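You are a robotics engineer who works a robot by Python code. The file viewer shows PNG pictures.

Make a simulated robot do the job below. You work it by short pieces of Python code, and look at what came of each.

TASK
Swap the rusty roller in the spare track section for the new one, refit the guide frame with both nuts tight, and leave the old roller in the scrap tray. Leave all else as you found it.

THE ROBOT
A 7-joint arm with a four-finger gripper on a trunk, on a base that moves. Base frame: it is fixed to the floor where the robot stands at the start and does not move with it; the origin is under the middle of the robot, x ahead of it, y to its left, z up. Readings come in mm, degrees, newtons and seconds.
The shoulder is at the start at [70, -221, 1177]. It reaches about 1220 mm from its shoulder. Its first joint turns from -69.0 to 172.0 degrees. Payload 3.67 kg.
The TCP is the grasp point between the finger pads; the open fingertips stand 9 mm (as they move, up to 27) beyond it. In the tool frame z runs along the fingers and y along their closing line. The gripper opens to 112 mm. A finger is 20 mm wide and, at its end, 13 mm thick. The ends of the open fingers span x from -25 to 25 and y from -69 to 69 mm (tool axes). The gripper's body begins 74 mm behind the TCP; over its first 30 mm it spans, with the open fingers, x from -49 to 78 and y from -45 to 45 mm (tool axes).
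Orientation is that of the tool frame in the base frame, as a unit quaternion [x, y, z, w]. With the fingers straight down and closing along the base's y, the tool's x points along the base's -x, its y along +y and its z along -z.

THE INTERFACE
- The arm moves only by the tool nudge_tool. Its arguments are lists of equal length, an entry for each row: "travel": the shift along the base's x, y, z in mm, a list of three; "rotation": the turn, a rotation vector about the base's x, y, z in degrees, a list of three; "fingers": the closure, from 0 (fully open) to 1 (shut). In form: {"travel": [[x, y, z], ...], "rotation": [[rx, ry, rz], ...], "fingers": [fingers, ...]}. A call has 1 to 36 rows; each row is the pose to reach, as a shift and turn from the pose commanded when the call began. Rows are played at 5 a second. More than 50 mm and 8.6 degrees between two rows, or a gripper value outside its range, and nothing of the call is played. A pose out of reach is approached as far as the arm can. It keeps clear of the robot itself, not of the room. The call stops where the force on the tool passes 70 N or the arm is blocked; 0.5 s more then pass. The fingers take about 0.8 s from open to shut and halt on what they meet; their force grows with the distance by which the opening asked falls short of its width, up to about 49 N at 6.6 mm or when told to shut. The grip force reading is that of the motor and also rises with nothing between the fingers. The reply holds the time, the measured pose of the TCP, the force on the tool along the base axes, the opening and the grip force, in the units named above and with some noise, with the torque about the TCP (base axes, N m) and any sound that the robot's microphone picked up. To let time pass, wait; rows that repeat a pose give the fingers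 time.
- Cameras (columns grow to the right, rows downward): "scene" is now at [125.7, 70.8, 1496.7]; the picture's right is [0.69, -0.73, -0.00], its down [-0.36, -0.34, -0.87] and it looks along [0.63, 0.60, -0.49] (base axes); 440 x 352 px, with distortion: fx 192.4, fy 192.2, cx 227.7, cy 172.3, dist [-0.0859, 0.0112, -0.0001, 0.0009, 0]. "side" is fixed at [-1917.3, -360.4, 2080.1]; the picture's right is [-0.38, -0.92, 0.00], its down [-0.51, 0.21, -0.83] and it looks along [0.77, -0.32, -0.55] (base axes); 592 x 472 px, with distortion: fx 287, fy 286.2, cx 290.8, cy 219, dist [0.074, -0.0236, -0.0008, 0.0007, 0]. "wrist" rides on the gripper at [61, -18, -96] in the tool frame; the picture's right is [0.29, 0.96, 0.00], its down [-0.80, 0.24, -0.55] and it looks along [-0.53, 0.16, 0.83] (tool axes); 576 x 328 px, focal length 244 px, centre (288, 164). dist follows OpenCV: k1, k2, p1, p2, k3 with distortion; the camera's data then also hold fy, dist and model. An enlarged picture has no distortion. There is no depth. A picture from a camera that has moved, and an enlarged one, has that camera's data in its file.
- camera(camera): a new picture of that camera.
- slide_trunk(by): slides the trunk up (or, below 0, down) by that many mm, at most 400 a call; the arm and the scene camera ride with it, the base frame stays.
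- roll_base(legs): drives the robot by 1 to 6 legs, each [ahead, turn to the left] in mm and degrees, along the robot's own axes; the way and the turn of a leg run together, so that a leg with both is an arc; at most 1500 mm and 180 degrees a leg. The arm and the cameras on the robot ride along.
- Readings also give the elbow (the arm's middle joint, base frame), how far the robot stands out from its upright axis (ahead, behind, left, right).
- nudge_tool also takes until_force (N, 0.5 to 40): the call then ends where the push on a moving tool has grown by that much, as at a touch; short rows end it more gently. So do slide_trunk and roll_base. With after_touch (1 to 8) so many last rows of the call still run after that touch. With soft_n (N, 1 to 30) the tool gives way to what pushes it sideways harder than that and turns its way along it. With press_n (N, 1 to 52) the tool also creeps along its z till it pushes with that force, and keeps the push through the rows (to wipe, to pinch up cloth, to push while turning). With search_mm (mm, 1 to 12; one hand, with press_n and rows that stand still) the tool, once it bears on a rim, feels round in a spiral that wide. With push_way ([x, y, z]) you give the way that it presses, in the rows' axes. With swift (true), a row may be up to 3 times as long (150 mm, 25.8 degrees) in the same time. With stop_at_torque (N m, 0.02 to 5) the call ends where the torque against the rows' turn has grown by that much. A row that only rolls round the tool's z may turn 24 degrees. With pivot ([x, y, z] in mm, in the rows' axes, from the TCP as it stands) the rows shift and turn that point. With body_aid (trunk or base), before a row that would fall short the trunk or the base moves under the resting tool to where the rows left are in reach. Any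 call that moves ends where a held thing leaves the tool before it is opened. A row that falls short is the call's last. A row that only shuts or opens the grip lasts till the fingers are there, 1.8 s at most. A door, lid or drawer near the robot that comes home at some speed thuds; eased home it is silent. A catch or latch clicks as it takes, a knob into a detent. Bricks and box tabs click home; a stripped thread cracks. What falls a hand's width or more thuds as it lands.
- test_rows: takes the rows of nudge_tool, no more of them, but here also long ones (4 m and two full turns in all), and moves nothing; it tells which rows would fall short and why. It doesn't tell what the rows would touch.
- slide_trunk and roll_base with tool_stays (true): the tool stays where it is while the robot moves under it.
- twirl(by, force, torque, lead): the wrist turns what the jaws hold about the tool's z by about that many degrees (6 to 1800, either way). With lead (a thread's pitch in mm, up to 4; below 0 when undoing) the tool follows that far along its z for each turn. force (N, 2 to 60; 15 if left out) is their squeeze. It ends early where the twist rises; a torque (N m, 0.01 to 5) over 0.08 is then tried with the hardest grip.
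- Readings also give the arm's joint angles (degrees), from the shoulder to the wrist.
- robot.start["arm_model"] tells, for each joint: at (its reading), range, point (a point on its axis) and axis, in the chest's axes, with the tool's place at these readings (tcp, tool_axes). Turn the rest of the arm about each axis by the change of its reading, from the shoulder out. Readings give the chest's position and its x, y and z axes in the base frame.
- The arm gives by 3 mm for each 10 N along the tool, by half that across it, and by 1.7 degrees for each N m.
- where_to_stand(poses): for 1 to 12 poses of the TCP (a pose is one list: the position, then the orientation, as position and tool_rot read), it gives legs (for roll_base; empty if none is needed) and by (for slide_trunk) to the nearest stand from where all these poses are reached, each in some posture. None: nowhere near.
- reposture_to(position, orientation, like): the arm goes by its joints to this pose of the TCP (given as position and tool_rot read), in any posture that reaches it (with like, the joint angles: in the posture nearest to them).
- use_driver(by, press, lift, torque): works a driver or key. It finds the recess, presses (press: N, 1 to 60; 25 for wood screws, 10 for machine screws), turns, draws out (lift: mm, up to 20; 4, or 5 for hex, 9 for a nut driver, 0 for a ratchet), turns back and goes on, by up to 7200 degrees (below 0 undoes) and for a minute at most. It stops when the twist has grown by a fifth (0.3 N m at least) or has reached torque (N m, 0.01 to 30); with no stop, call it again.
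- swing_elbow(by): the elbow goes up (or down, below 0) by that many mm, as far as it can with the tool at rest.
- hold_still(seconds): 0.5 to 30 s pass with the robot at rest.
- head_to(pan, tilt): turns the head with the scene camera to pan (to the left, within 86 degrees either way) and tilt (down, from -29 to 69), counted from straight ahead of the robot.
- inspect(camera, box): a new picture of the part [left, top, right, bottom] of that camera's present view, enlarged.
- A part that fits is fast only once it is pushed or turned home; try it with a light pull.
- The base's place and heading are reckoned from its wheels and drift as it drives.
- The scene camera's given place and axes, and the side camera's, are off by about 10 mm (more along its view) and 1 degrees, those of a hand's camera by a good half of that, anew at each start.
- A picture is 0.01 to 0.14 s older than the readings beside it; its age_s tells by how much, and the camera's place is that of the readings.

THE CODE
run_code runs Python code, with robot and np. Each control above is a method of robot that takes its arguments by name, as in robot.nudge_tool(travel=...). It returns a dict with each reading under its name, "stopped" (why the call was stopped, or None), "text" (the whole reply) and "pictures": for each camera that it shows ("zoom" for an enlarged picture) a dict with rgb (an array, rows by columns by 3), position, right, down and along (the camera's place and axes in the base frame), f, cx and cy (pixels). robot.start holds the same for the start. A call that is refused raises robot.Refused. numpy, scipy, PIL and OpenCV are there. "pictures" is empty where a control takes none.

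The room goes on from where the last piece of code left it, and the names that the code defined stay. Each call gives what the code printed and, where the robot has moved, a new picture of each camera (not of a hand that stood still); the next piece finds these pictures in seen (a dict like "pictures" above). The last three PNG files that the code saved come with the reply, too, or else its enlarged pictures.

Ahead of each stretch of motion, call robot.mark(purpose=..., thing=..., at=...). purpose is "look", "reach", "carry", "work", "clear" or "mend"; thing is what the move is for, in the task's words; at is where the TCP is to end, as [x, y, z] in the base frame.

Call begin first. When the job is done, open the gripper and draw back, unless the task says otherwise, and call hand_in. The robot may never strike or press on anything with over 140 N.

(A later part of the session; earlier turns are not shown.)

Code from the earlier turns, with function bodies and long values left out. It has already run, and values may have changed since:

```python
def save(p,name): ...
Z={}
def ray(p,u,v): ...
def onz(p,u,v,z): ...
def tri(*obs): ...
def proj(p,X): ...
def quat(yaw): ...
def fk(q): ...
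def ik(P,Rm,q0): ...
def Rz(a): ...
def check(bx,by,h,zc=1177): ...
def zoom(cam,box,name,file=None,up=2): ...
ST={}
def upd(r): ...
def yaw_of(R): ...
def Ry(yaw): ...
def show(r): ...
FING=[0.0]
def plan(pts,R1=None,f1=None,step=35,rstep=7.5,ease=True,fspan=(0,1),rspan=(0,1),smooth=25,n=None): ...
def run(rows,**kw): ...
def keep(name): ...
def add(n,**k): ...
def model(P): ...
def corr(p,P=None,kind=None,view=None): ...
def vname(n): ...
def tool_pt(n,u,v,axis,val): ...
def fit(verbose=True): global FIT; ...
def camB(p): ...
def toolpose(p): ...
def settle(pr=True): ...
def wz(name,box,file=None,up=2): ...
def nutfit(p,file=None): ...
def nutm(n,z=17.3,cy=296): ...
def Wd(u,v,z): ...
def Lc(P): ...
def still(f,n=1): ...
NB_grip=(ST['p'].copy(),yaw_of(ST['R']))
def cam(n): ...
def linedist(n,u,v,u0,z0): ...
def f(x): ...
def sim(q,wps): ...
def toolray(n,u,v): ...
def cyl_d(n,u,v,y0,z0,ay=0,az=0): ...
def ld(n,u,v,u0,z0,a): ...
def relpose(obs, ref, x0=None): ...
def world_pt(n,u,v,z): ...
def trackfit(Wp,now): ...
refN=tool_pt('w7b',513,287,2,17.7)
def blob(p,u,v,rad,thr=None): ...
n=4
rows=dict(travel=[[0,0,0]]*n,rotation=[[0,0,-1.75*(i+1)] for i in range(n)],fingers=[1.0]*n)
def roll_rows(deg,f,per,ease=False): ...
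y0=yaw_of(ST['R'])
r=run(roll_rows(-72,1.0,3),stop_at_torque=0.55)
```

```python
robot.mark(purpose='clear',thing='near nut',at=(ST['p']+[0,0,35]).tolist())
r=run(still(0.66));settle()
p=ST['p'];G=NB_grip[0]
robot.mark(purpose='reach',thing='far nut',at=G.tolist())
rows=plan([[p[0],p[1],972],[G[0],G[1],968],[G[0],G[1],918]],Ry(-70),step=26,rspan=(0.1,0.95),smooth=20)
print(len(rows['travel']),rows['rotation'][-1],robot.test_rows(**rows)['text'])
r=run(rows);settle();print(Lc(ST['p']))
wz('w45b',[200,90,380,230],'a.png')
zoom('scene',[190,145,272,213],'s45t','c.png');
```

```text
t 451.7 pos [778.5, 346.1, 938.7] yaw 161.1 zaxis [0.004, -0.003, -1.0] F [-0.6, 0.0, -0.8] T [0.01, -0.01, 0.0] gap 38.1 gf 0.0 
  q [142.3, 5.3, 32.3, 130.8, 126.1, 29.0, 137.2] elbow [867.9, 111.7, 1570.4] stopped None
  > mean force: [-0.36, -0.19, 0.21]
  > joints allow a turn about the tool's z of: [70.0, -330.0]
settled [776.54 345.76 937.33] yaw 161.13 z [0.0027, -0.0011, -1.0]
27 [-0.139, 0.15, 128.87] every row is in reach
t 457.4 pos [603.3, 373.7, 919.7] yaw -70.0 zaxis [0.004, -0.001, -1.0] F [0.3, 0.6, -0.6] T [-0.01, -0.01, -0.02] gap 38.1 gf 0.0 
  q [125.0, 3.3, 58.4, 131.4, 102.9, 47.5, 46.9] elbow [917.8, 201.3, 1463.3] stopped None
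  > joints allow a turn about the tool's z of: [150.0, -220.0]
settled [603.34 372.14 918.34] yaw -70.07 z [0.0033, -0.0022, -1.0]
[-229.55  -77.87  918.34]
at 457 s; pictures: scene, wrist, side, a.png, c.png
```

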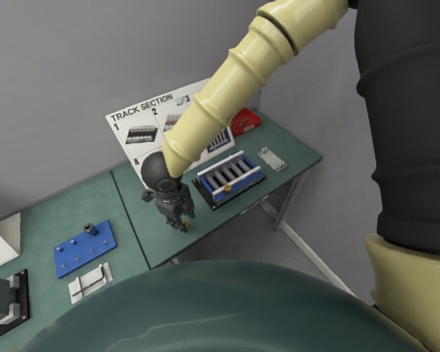

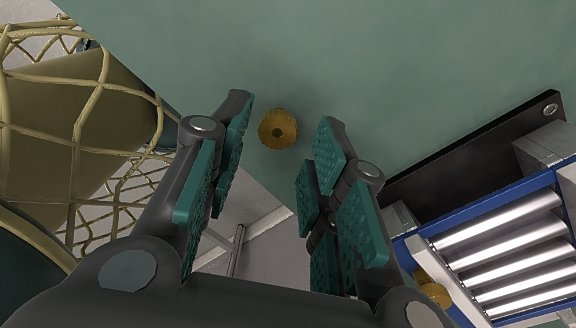

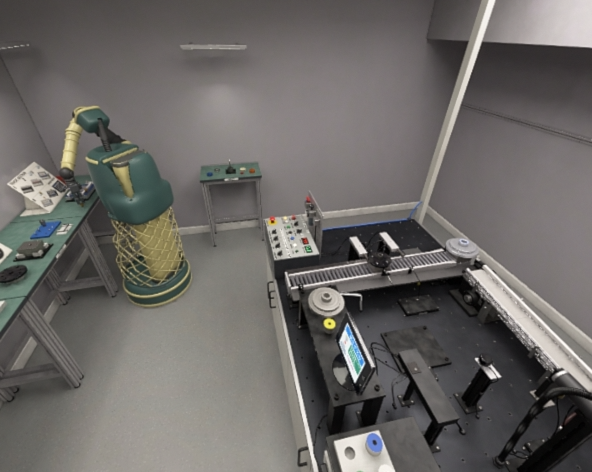

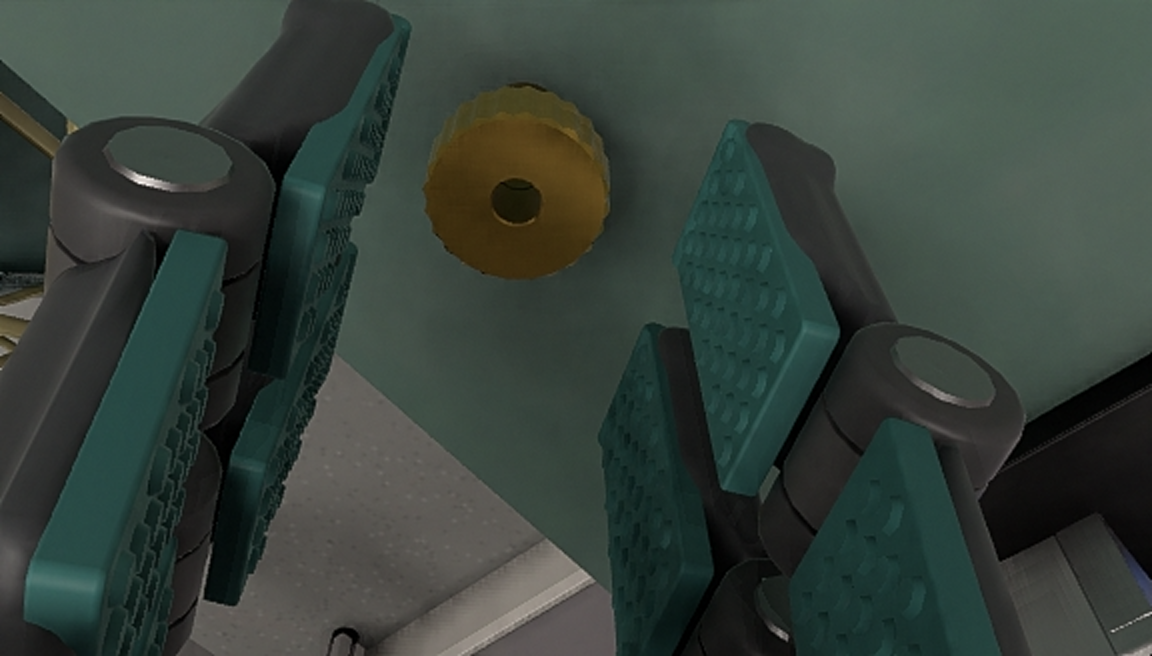

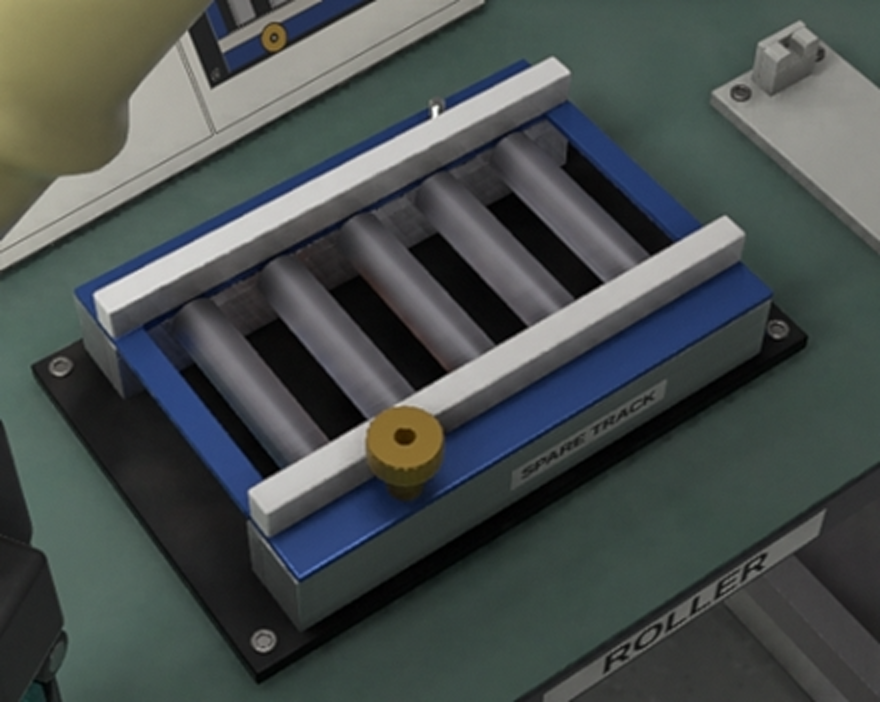

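```python
X=tool_pt('w45b',517,201,2,40.4);print(X)
d=ST['R'].apply(X-refN+[0,0,0.7]);print(d)
r=run(plan([ST['p']+d],Ry(-70),step=8),until_force=5);settle()
wz('w46b',[200,90,380,230]);c=nutm('w46b')
if r['stopped'] is None and abs(c[0])<2.5 and abs(c[1])<2:
    r=run(dict(travel=[[0,0,0]]*3,rotation=[[0,0,0]]*3,fingers=[0.74,0.80,1.0]));settle()
    p=ST['p'];G=np.array([912.0,450.5,965])
    robot.mark(purpose='carry',thing='far nut',at=[912,450.5,942])
    rows=plan([[p[0],p[1],978],[G[0],G[1],980],G],Ry(-55),step=28,smooth=30,rspan=(0.2,0.85))
    r=run(rows);settle();print(Lc(ST['p']),Lc(r['elbow']))
    wz('w47a',[180,0,420,160],'a.png');wz('w47b',[230,85,330,185],'b.png')
    zoom('scene',[205,130,260,180],'s47t','c.png');
```

```text
[ 0.13 -0.46 40.4 ]
[ -0.44  -0.09 -23.4 ]
t 458.8 pos [604.2, 373.2, 895.2] yaw -69.8 zaxis [0.0, 0.0, -1.0] F [-0.2, -0.4, 0.4] T [-0.01, 0.02, 0.04] gap 38.1 gf 0.1 
  q [123.4, 1.9, 56.3, 131.2, 99.5, 45.6, 48.9] elbow [914.2, 213.3, 1446.6] stopped None
  > joints allow a turn about the tool's z of: [140.0, -220.0]
settled [602.54 371.55 894.8 ] yaw -69.78 z [-0.0024, 0.0021, -1.0]
w46b [ 0.38 -0.49 12.15] 0.0585362591448176
t 460.0 pos [604.0, 372.7, 895.8] yaw -69.8 zaxis [-0.001, -0.002, -1.0] F [0.2, 0.5, 0.6] T [-0.01, -0.03, 0.0] gap 23.4 gf 46.1 
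  q [123.4, 2.0, 56.4, 131.1, 99.8, 45.7, 48.6] elbow [916.8, 211.6, 1447.6] stopped None
  > mean force: [-0.06, -0.02, 0.29]
  > joints allow a turn about the tool's z of: [140.0, -220.0]
settled [602.76 372.65 895.07] yaw -69.85 z [-0.0025, 0.0006, -1.0]
t 464.3 pos [911.9, 451.0, 965.2] yaw -54.8 zaxis [-0.001, 0.007, -1.0] F [-0.3, 0.0, -0.4] T [0.0, 0.04, 0.01] gap 23.4 gf 45.6 
  q [119.2, 27.2, 54.7, 110.0, 109.3, 62.8, -11.1] elbow [1056.2, 38.2, 1390.7] stopped None
  > joints allow a turn about the tool's z of: [220.0, -160.0]
settled [911.1  450.34 964.01] yaw -54.81 z [-0.0006, 0.0069, -1.0]
[ 53.86  65.33 964.01] [ 285.05 -305.43 1390.7 ]
at 464 s; pictures: scene, wrist, side, a.png, b.png, c.png
```

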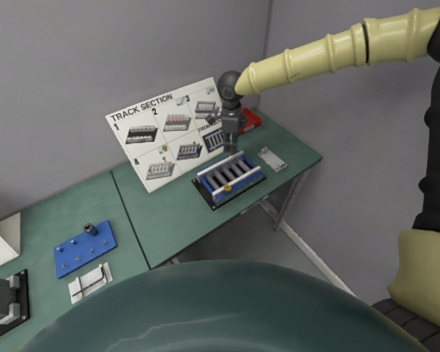

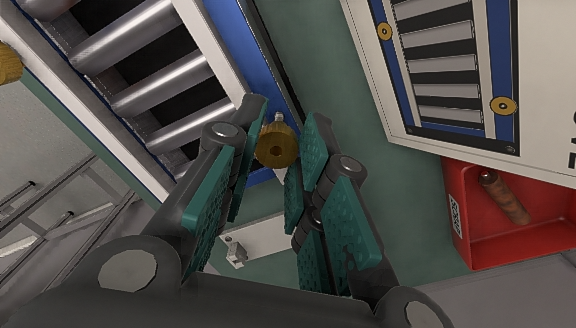

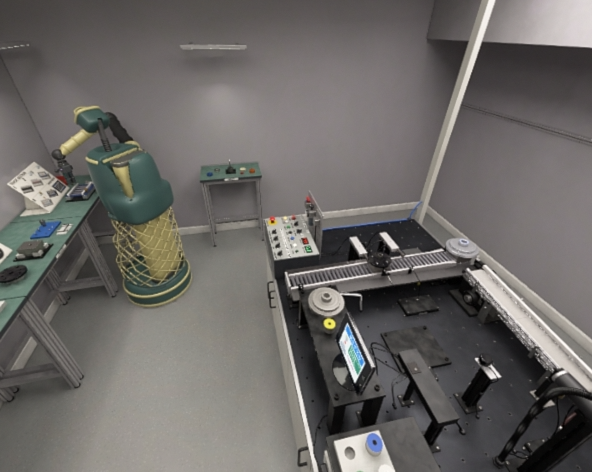

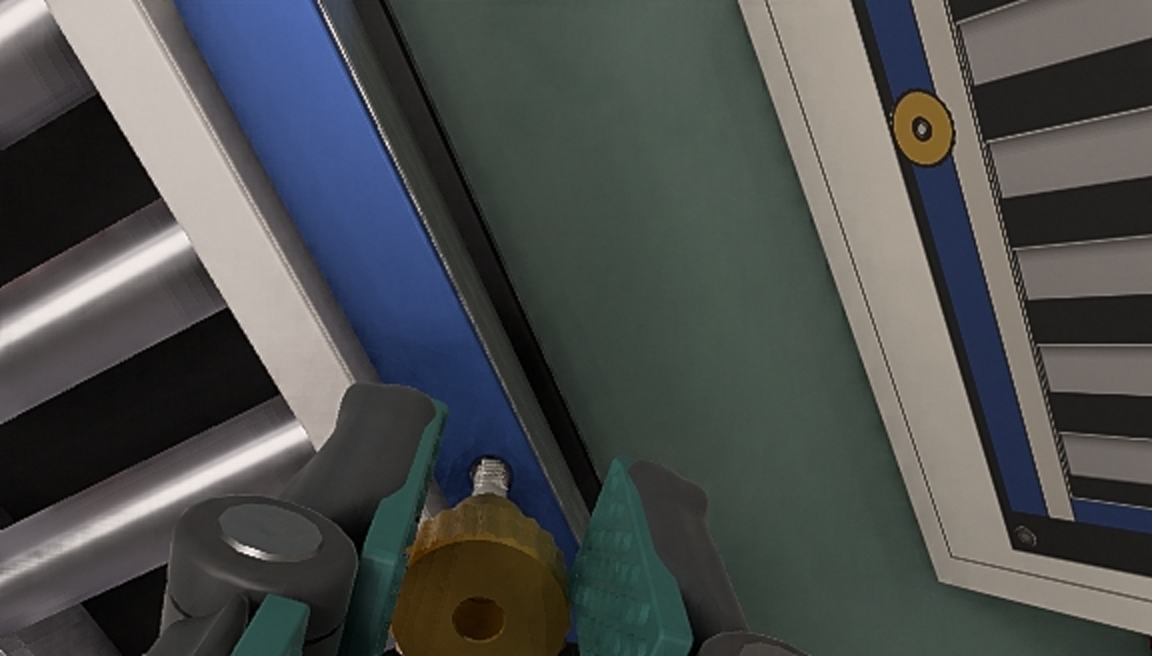

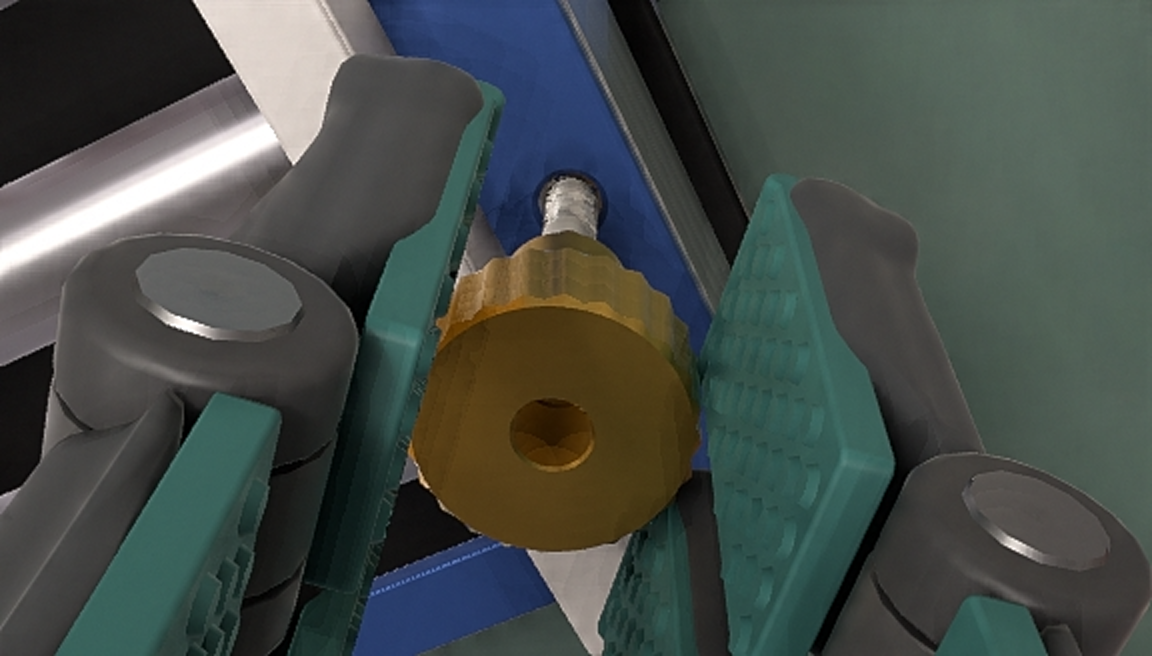

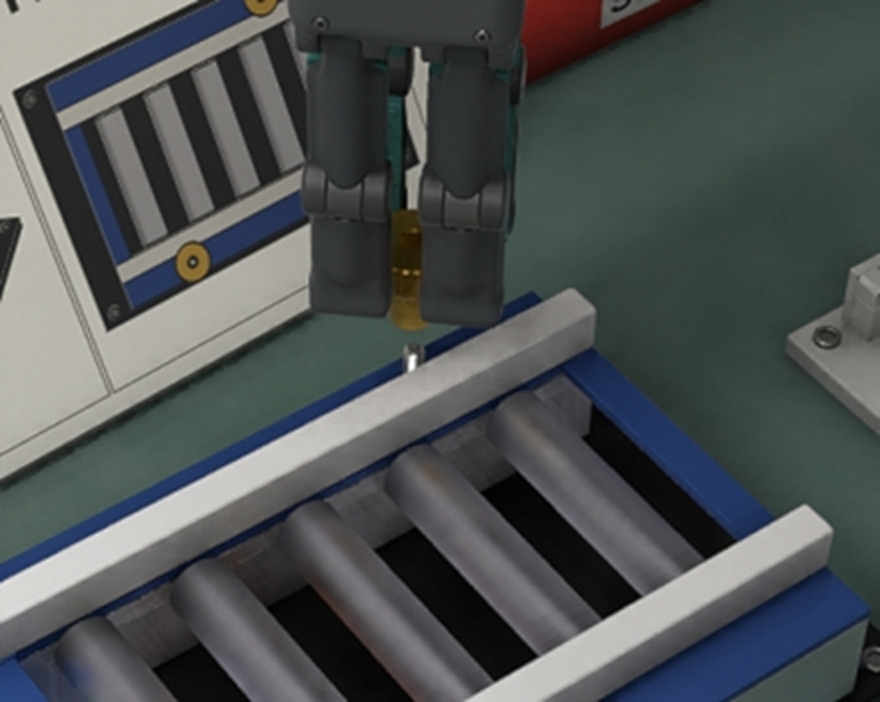

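```python
a=tool_pt('w35b',561,159,2,75.4);b=tool_pt('w47b',572,177,2,75.2);print(a,b,'stud in tool',b-a+[0.0,-1.45,0])
print('hole',tool_pt('w47b',572,202,2,72.2),tool_pt('w35b',554,185,2,72.4))
print('held',tool_pt('w47b',552,435,0,0),'foot',tool_pt('w47b',565,231,2,47.4))
c=corr(Z['s47t'],kind='s')
def plane_y(c,u,v):
    o,d=ray(c,u,v);Ri=ST['R'].inv();o=Ri.apply(o-ST['p']);d=Ri.apply(d);return o-d*o[1]/d[1]
print('scene: stem',plane_y(c,409,320),'stud',plane_y(c,413.5,350))
```

```text
[ 2.17 -2.26 75.4 ] [ 0.54 -0.45 75.2 ] stud in tool [-1.63  0.35 -0.2 ]
hole [-1.19  0.16 72.2 ] [ 0.08 -2.36 72.4 ]
held [ 0.   -0.05 17.53] foot [ 5.68 -1.71 47.4 ]
scene: stem [ 1.75  0.   47.78] stud [ 0.3   0.   59.61]
at 464 s; pictures: none, as the robot has not moved
```

```python
p0=ST['p'].copy()
d=ST['R'].apply([-1.5,0.35,15]);d[2]=0
tr=[d*.5+[0,0,-2],d+[0,0,-5],d+[0,0,-8],d+[0,0,-10.5]]+[d+[0,0,-z] for z in np.arange(12,26.1,1.0)]
rows=dict(travel=np.round(tr,2).tolist(),rotation=[[0,0,0]]*len(tr),fingers=[1.0]*len(tr))
r=run(rows,until_force=3);settle();print(ST['p']-p0)
wz('w48b',[230,85,330,185],'b.png')
zoom('scene',[205,130,260,180],'s48t','c.png');
```

```text
t 468.0 pos [912.8, 450.4, 944.5] yaw -54.8 zaxis [-0.003, 0.008, -1.0] F [-3.2, 1.9, -2.7] T [0.08, 0.09, -0.02] gap 23.4 gf 45.7 
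  q [117.9, 27.0, 53.9, 110.0, 107.9, 61.3, -10.6] elbow [1058.3, 42.2, 1383.0] stopped stopped in row 16: the force on the tool changed by as much as was asked; the commanded pose now lies on the row's line, as far along as the tool got
  > joints allow a turn about the tool's z of: [220.0, -160.0]
  > stopped in row 16: the force on the tool changed by as much as was asked; the commanded pose now lies on the row's line, as far along as the tool got
settled [911.98 450.58 942.54] yaw -54.91 z [-0.0042, 0.0091, -0.9999]
[  0.88   0.24 -21.47]
at 468 s; pictures: scene, wrist, side, b.png, c.png
```

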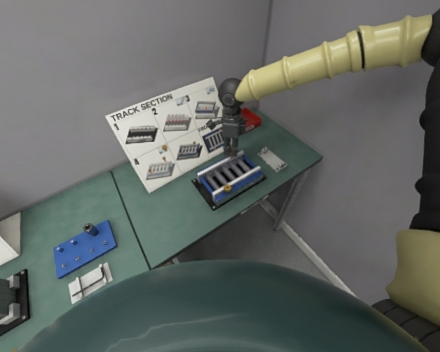

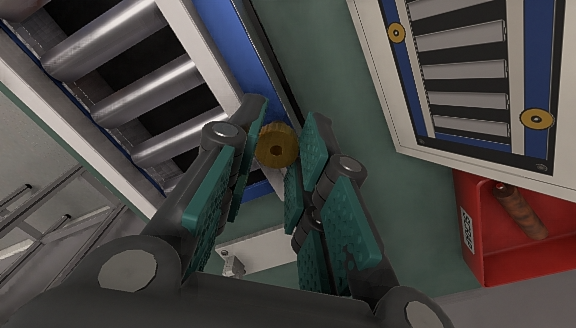

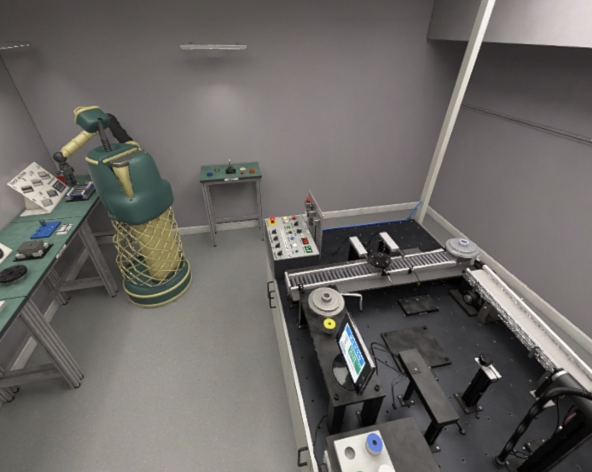

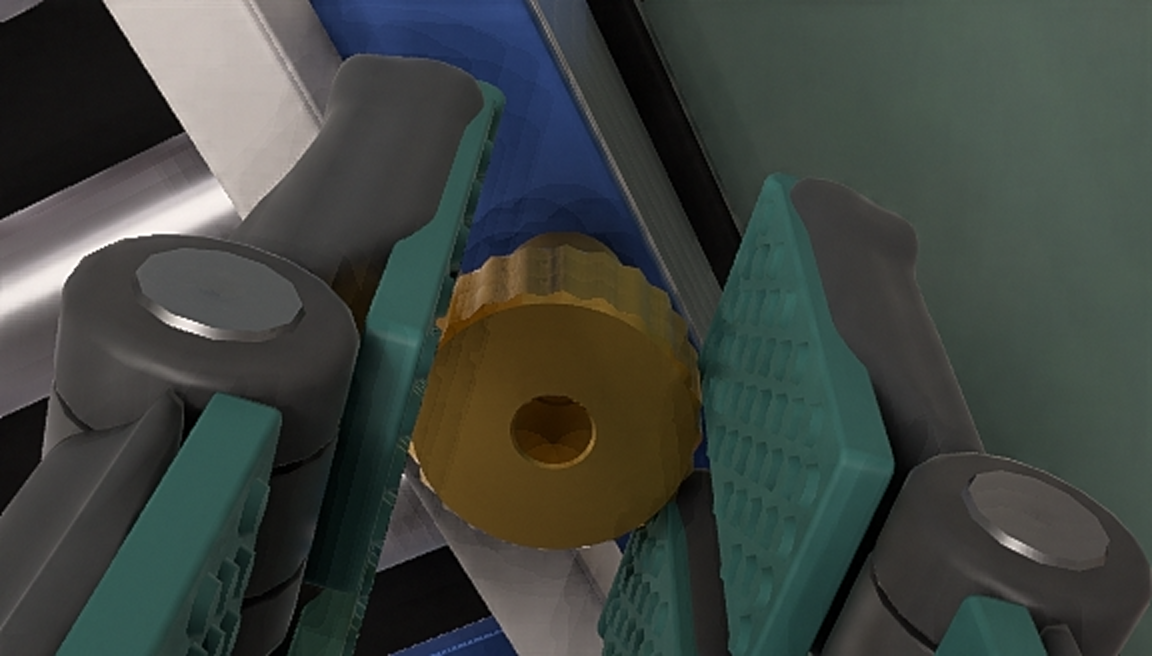

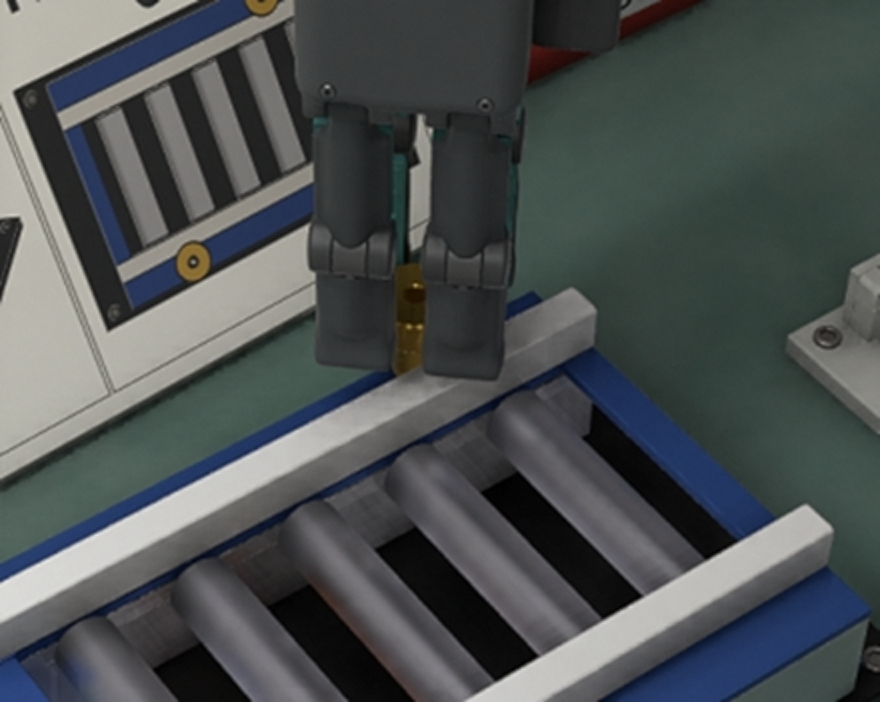

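```python
robot.mark(purpose='work',thing='far nut',at=[911.8,450.6,938])
r=robot.twirl(by=1800,force=20,torque=0.55,lead=1.0);upd(r);show(r);settle();print(Lc(r['elbow']))
wz('w49b',[200,90,380,230],'a.png');nutm('w49b')
```

```text
t 530.8 pos [913.0, 450.2, 940.1] yaw 103.7 zaxis [-0.002, 0.007, -1.0] F [-0.3, -0.8, -0.5] T [0.02, 0.03, 0.0] gap 35.1 gf 0.3 
  q [134.8, 8.0, 28.7, 109.9, 137.2, 38.4, 172.2] elbow [926.3, 125.2, 1518.0] stopped None
  > mean force: [-0.4, 0.13, 0.13]
  > fingers rolled: 1280.0
  > strokes: 8
settled [911.77 449.83 938.71] yaw 103.84 z [-0.0013, 0.0085, -1.0]
[ 139.35 -248.74 1518.  ]
w49b [ 0.23 -0.03 12.21] 0.0811523624203443
at 531 s; pictures: scene, wrist, side, a.png
```

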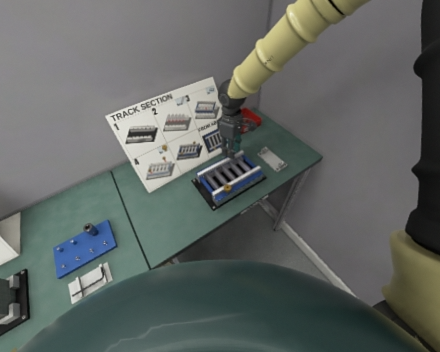

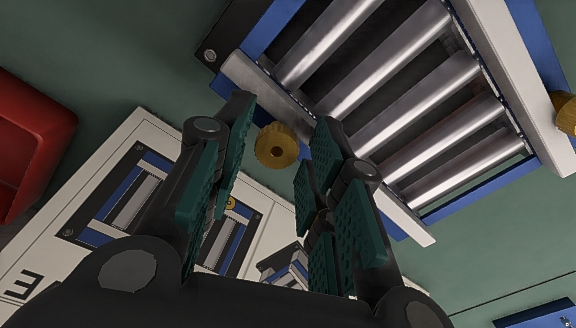

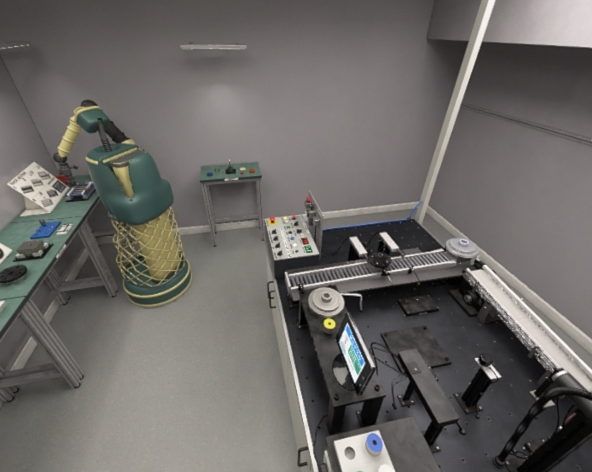

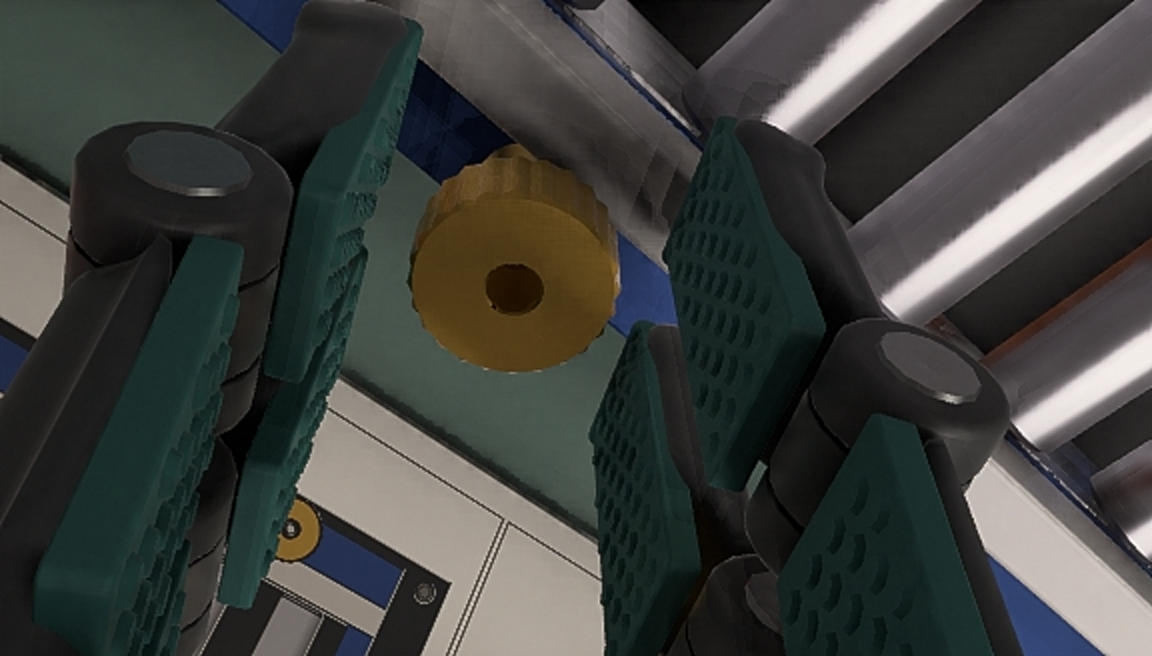

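```python
FING[0]=0.69
rows=roll_rows(260,0.69,20);print(robot.test_rows(**rows)['text'])
r=run(rows);settle();print(Lc(r['elbow']))
r=run(still(1.0));settle();y0=yaw_of(ST['R'])
ang=list(np.arange(10,141,10))+list(np.linspace(145.5,255,22))
rows=dict(travel=[[0,0,round(-a/360,2)] for a in ang],rotation=[[0,0,round(-a,2)] for a in ang],fingers=[1.0]*len(ang))
try:
    r=run(rows,stop_at_torque=0.55)
except robot.Refused as e:
    print('refused',e)
    rows['travel']=[[0,0,0]]*len(ang);r=run(rows,stop_at_torque=0.55)
settle();print('turned',(y0-yaw_of(ST['R']))%360)
wz('w50z',[245,115,305,180],'c.png',up=2);
```

```text
every row is in reach
t 533.9 pos [912.8, 451.0, 940.0] yaw 3.9 zaxis [0.008, -0.002, -1.0] F [1.1, 0.3, 0.6] T [0.0, -0.02, 0.01] gap 35.1 gf 0.2 
  q [112.4, 29.5, 60.7, 109.9, 102.9, 67.6, -67.1] elbow [1080.2, 36.7, 1338.1] stopped None
  > joints allow a turn about the tool's z of: [280.0, -100.0]
settled [909.8  451.36 940.72] yaw 3.94 z [0.0074, -0.0008, -1.0]
[ 308.8  -301.68 1338.1 ]
t 534.4 pos [912.9, 450.7, 940.0] yaw 3.9 zaxis [0.008, 0.0, -1.0] F [0.2, 1.2, 1.4] T [0.03, 0.01, -0.04] gap 23.1 gf 48.9 
  q [112.4, 29.5, 60.7, 109.9, 103.0, 67.5, -67.2] elbow [1080.2, 36.7, 1338.1] stopped None
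  > mean force: [-0.21, 0.39, 0.45]
  > joints allow a turn about the tool's z of: [280.0, -100.0]
settled [909.9  451.07 940.79] yaw 3.99 z [0.0066, -0.0002, -1.0]
t 542.0 pos [911.9, 450.2, 939.2] yaw 109.2 zaxis [-0.003, 0.007, -1.0] F [-0.4, -1.2, 2.4] T [0.02, 0.06, 0.25] gap 22.7 gf 48.7 
  q [134.1, 9.1, 29.8, 109.9, 135.1, 39.3, 168.2] elbow [930.2, 120.5, 1514.5] stopped None
  > joints allow a turn about the tool's z of: [20.0, -360.0]
settled [911.27 449.57 937.89] yaw 109.34 z [-0.0014, 0.0085, -1.0]
turned 254.6577820779704
at 542 s; pictures: scene, wrist, side, c.png
```

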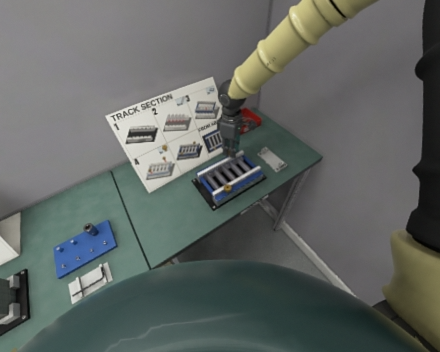

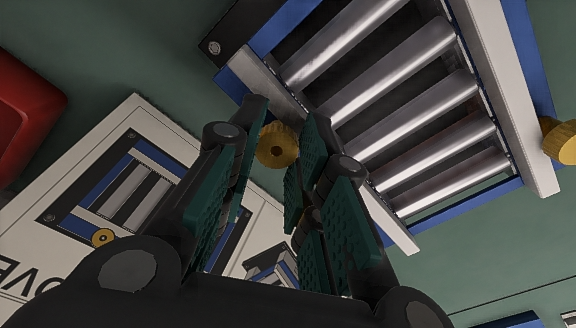

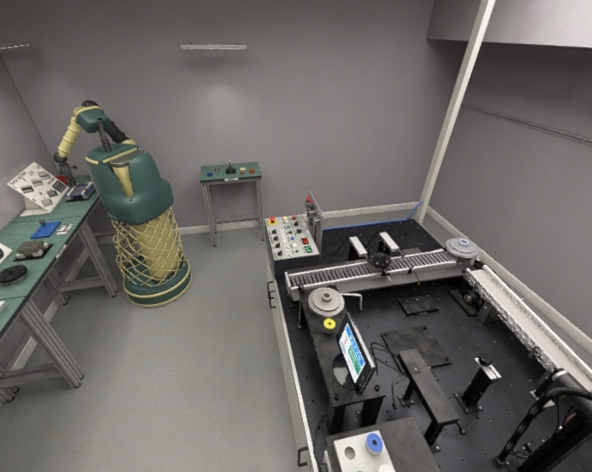

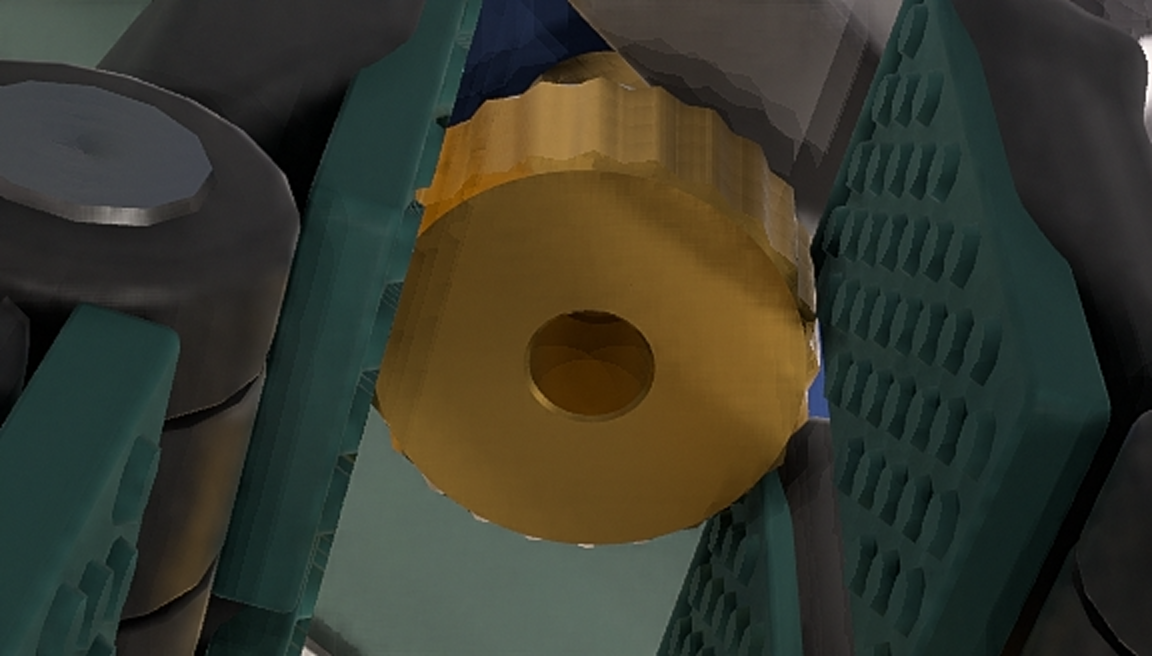

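```python
r=run(still(0.69))
r=run(roll_rows(100,0.69,20))
r=run(still(1.0));settle();y0=yaw_of(ST['R'])
wz('w51z',[245,115,305,180],'a.png',up=2)
r=run(roll_rows(-102,1.0,3),stop_at_torque=0.55);settle();print('turned',(y0-yaw_of(ST['R']))%360)
wz('w52z',[245,115,305,180],'c.png',up=2);
```

```text
t 542.5 pos [912.4, 450.1, 939.0] yaw 108.8 zaxis [-0.003, 0.01, -1.0] F [-0.7, -0.2, 0.7] T [0.0, 0.0, 0.02] gap 34.7 gf 0.1 
  q [134.1, 9.0, 29.7, 109.9, 135.3, 39.2, 168.7] elbow [930.5, 122.2, 1513.2] stopped None
  > mean force: [-0.46, 0.33, 0.34]
  > joints allow a turn about the tool's z of: [20.0, -360.0]
t 544.0 pos [911.8, 450.6, 939.2] yaw -151.0 zaxis [-0.003, -0.005, -1.0] F [0.8, -0.3, 0.4] T [0.03, 0.01, 0.0] gap 34.7 gf 0.0 
  q [123.5, 21.9, 45.7, 109.5, 114.8, 54.7, 82.2] elbow [1025.0, 65.9, 1428.3] stopped None
  > joints allow a turn about the tool's z of: [120.0, -260.0]
t 544.5 pos [912.1, 450.5, 939.1] yaw -150.8 zaxis [-0.003, -0.005, -1.0] F [0.9, 0.0, 0.0] T [-0.03, 0.0, 0.15] gap 23.6 gf 48.4 
  q [123.5, 21.9, 45.7, 109.5, 114.8, 54.7, 82.0] elbow [1025.0, 65.9, 1428.3] stopped None
  > mean force: [-0.09, -0.2, -0.28]
  > joints allow a turn about the tool's z of: [120.0, -260.0]
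settled [911.55 451.04 939.55] yaw -150.93 z [-0.0041, -0.0036, -1.0]
t 554.6 pos [912.0, 450.3, 938.9] yaw 107.6 zaxis [-0.004, 0.005, -1.0] F [-2.5, -0.3, -0.1] T [-0.01, 0.06, 0.41] gap 23.2 gf 48.5 
  q [133.9, 9.2, 30.0, 109.8, 134.9, 39.7, 170.1] elbow [933.2, 119.2, 1512.2] stopped None
  > joints allow a turn about the tool's z of: [20.0, -360.0]
settled [911.1  449.93 939.04] yaw 107.65 z [-0.0035, 0.0041, -1.0]
turned 101.42712238143667
at 555 s; pictures: scene, wrist, side, a.png, c.png
```

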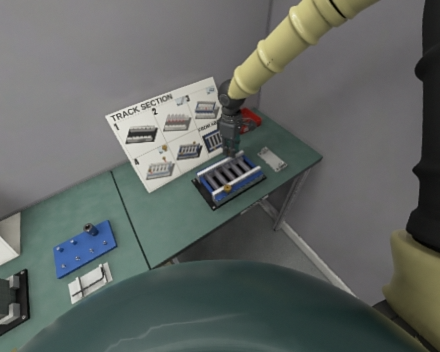

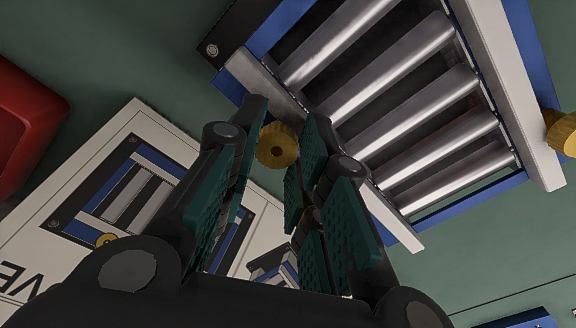

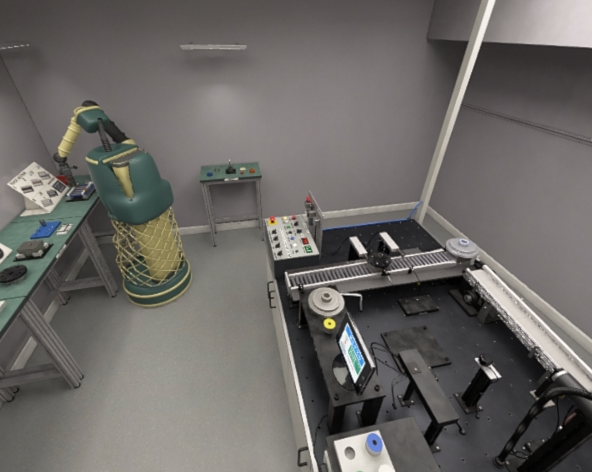

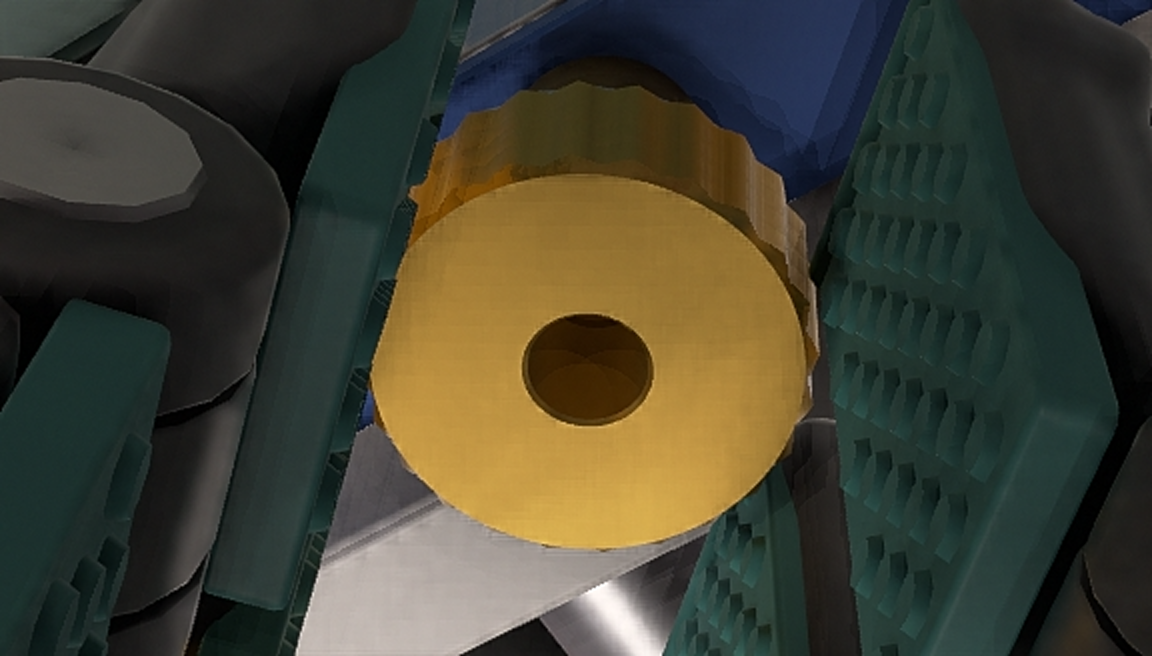

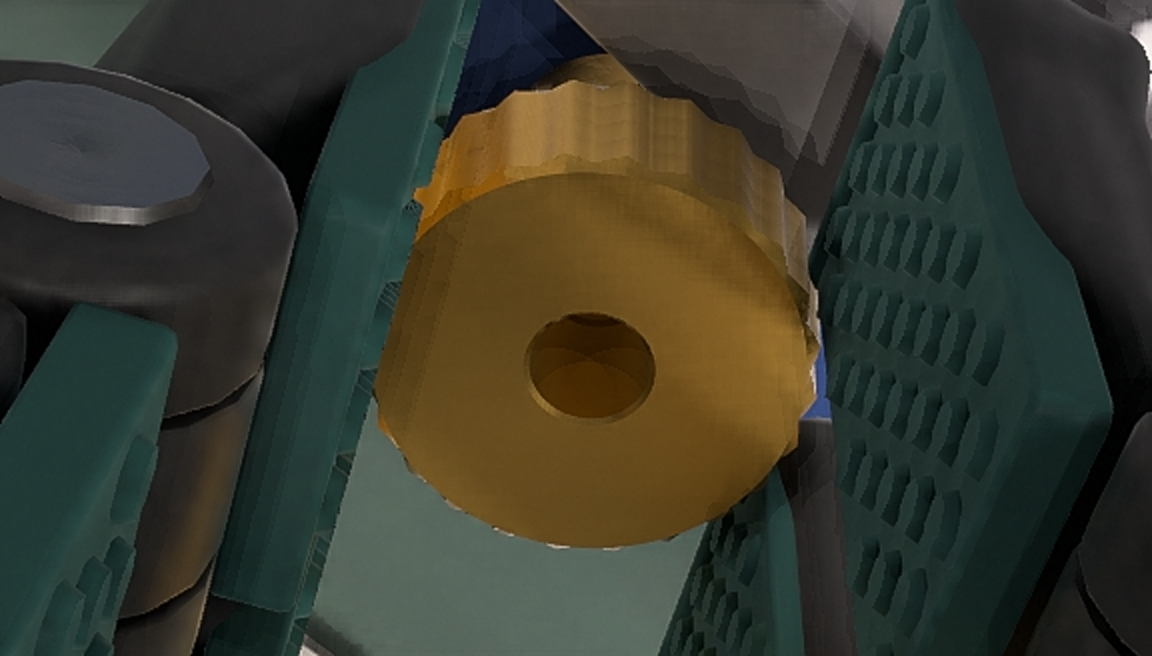

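```python
r=robot.hold_still(seconds=1.5);show(r);settle();y0=yaw_of(ST['R'])
r=run(roll_rows(-15,1.0,1.5),stop_at_torque=0.5);settle();print('turned',(y0-yaw_of(ST['R']))%360)
wz('w53z',[245,115,305,180],'c.png',up=2);
```

```text
t 556.1 pos [912.0, 450.3, 938.9] yaw 107.1 zaxis [-0.002, 0.004, -1.0] F [-1.9, 0.0, -0.9] T [-0.02, 0.0, 0.2] gap 23.2 gf 48.6 
  q [133.9, 9.1, 30.0, 109.8, 135.0, 39.6, 170.5] elbow [933.9, 120.3, 1512.0] stopped None
  > mean force: [-1.38, -0.52, 0.04]
settled [911.11 451.49 938.66] yaw 107.16 z [-0.0018, 0.0036, -1.0]
t 558.6 pos [911.9, 450.3, 938.9] yaw 100.9 zaxis [-0.002, 0.004, -1.0] F [1.4, 0.1, 0.0] T [0.01, 0.02, -0.02] gap 23.2 gf 48.9 
  q [135.8, 5.6, 26.6, 109.8, 141.7, 36.7, 171.8] elbow [902.5, 134.9, 1526.8] stopped stopped in row 7: the torque grew by the amount asked; the commanded pose is now the measured one
  > joints allow a turn about the tool's z of: [10.0, -360.0]
  > stopped in row 7: the torque grew by the amount asked; the commanded pose is now the measured one
settled [910.71 450.56 938.93] yaw 100.69 z [-0.0023, 0.0046, -1.0]
turned 6.467677055765776
at 559 s; pictures: scene, wrist, side, c.png
```

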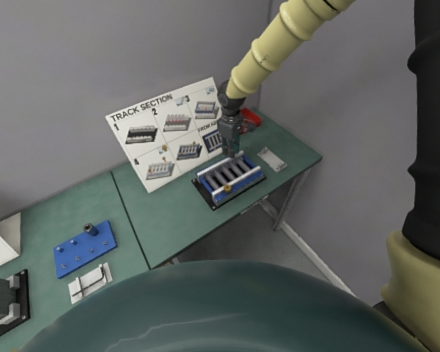

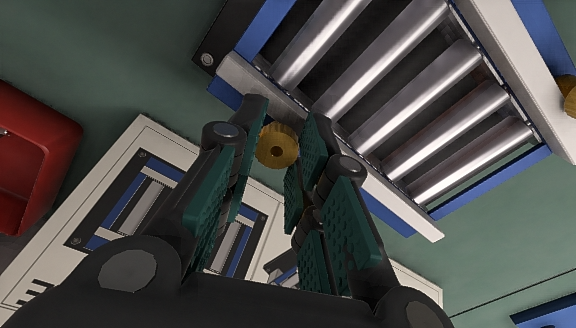

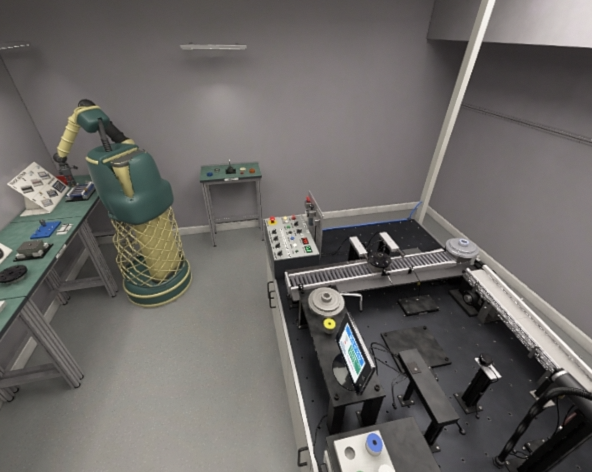

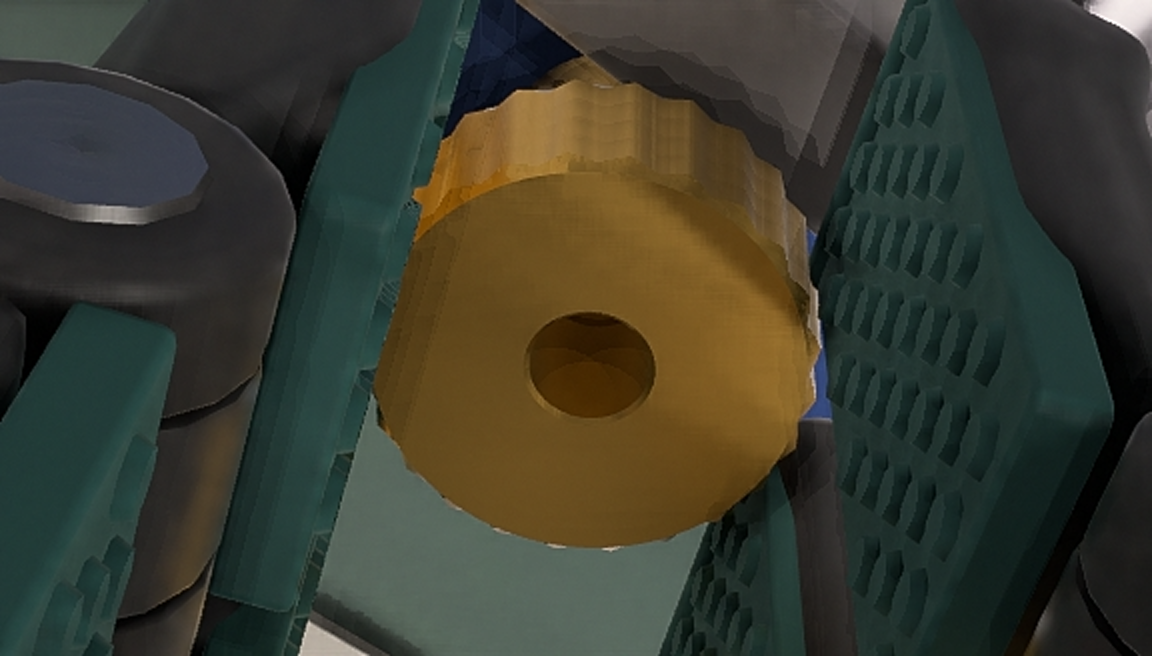

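```python
p=ST['p'];G=Wd(40,-70,1080)
robot.mark(purpose='clear',thing='far nut',at=G.tolist())
r=run(still(0.66));settle()
rows=plan([[p[0],p[1],1000],G],Ry(150),f1=0.0,fspan=(0.25,0.95),rspan=(0.2,1),step=28,smooth=35)
print(len(rows['travel']),robot.test_rows(**rows)['text'])
r=run(rows);settle()
zoom('scene',[190,145,272,213],'s54t','a.png');zoom('scene',[222,100,302,175],'s54n','b.png')
wz('w54',[0,0,576,328],'c.png');
```

```text
t 559.2 pos [912.3, 450.3, 938.7] yaw 100.9 zaxis [-0.002, 0.001, -1.0] F [1.2, 0.6, -0.3] T [0.0, 0.0, 0.01] gap 38.2 gf 0.1 
  q [135.8, 5.6, 26.6, 109.8, 141.7, 36.7, 171.7] elbow [905.9, 136.4, 1531.3] stopped None
  > mean force: [0.3, -0.42, 0.23]
  > joints allow a turn about the tool's z of: [10.0, -360.0]
settled [911.11 450.56 938.63] yaw 100.68 z [-0.0024, 0.0046, -1.0]
11 every row is in reach
t 562.0 pos [868.1, 320.9, 1079.9] yaw 149.9 zaxis [-0.003, 0.005, -1.0] F [-0.2, -0.8, -0.1] T [0.0, 0.02, -0.04] gap 111.6 gf 0.1 
  q [150.1, 25.3, 35.9, 126.5, 131.2, 51.8, 133.8] elbow [935.3, -68.9, 1580.4] stopped None
  > joints allow a turn about the tool's z of: [60.0, -320.0]
settled [ 865.97  321.92 1079.72] yaw 149.90 z [-0.0005, 0.0055, -1.0]
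at 562 s; pictures: scene, wrist, side, a.png, b.png, c.png
```

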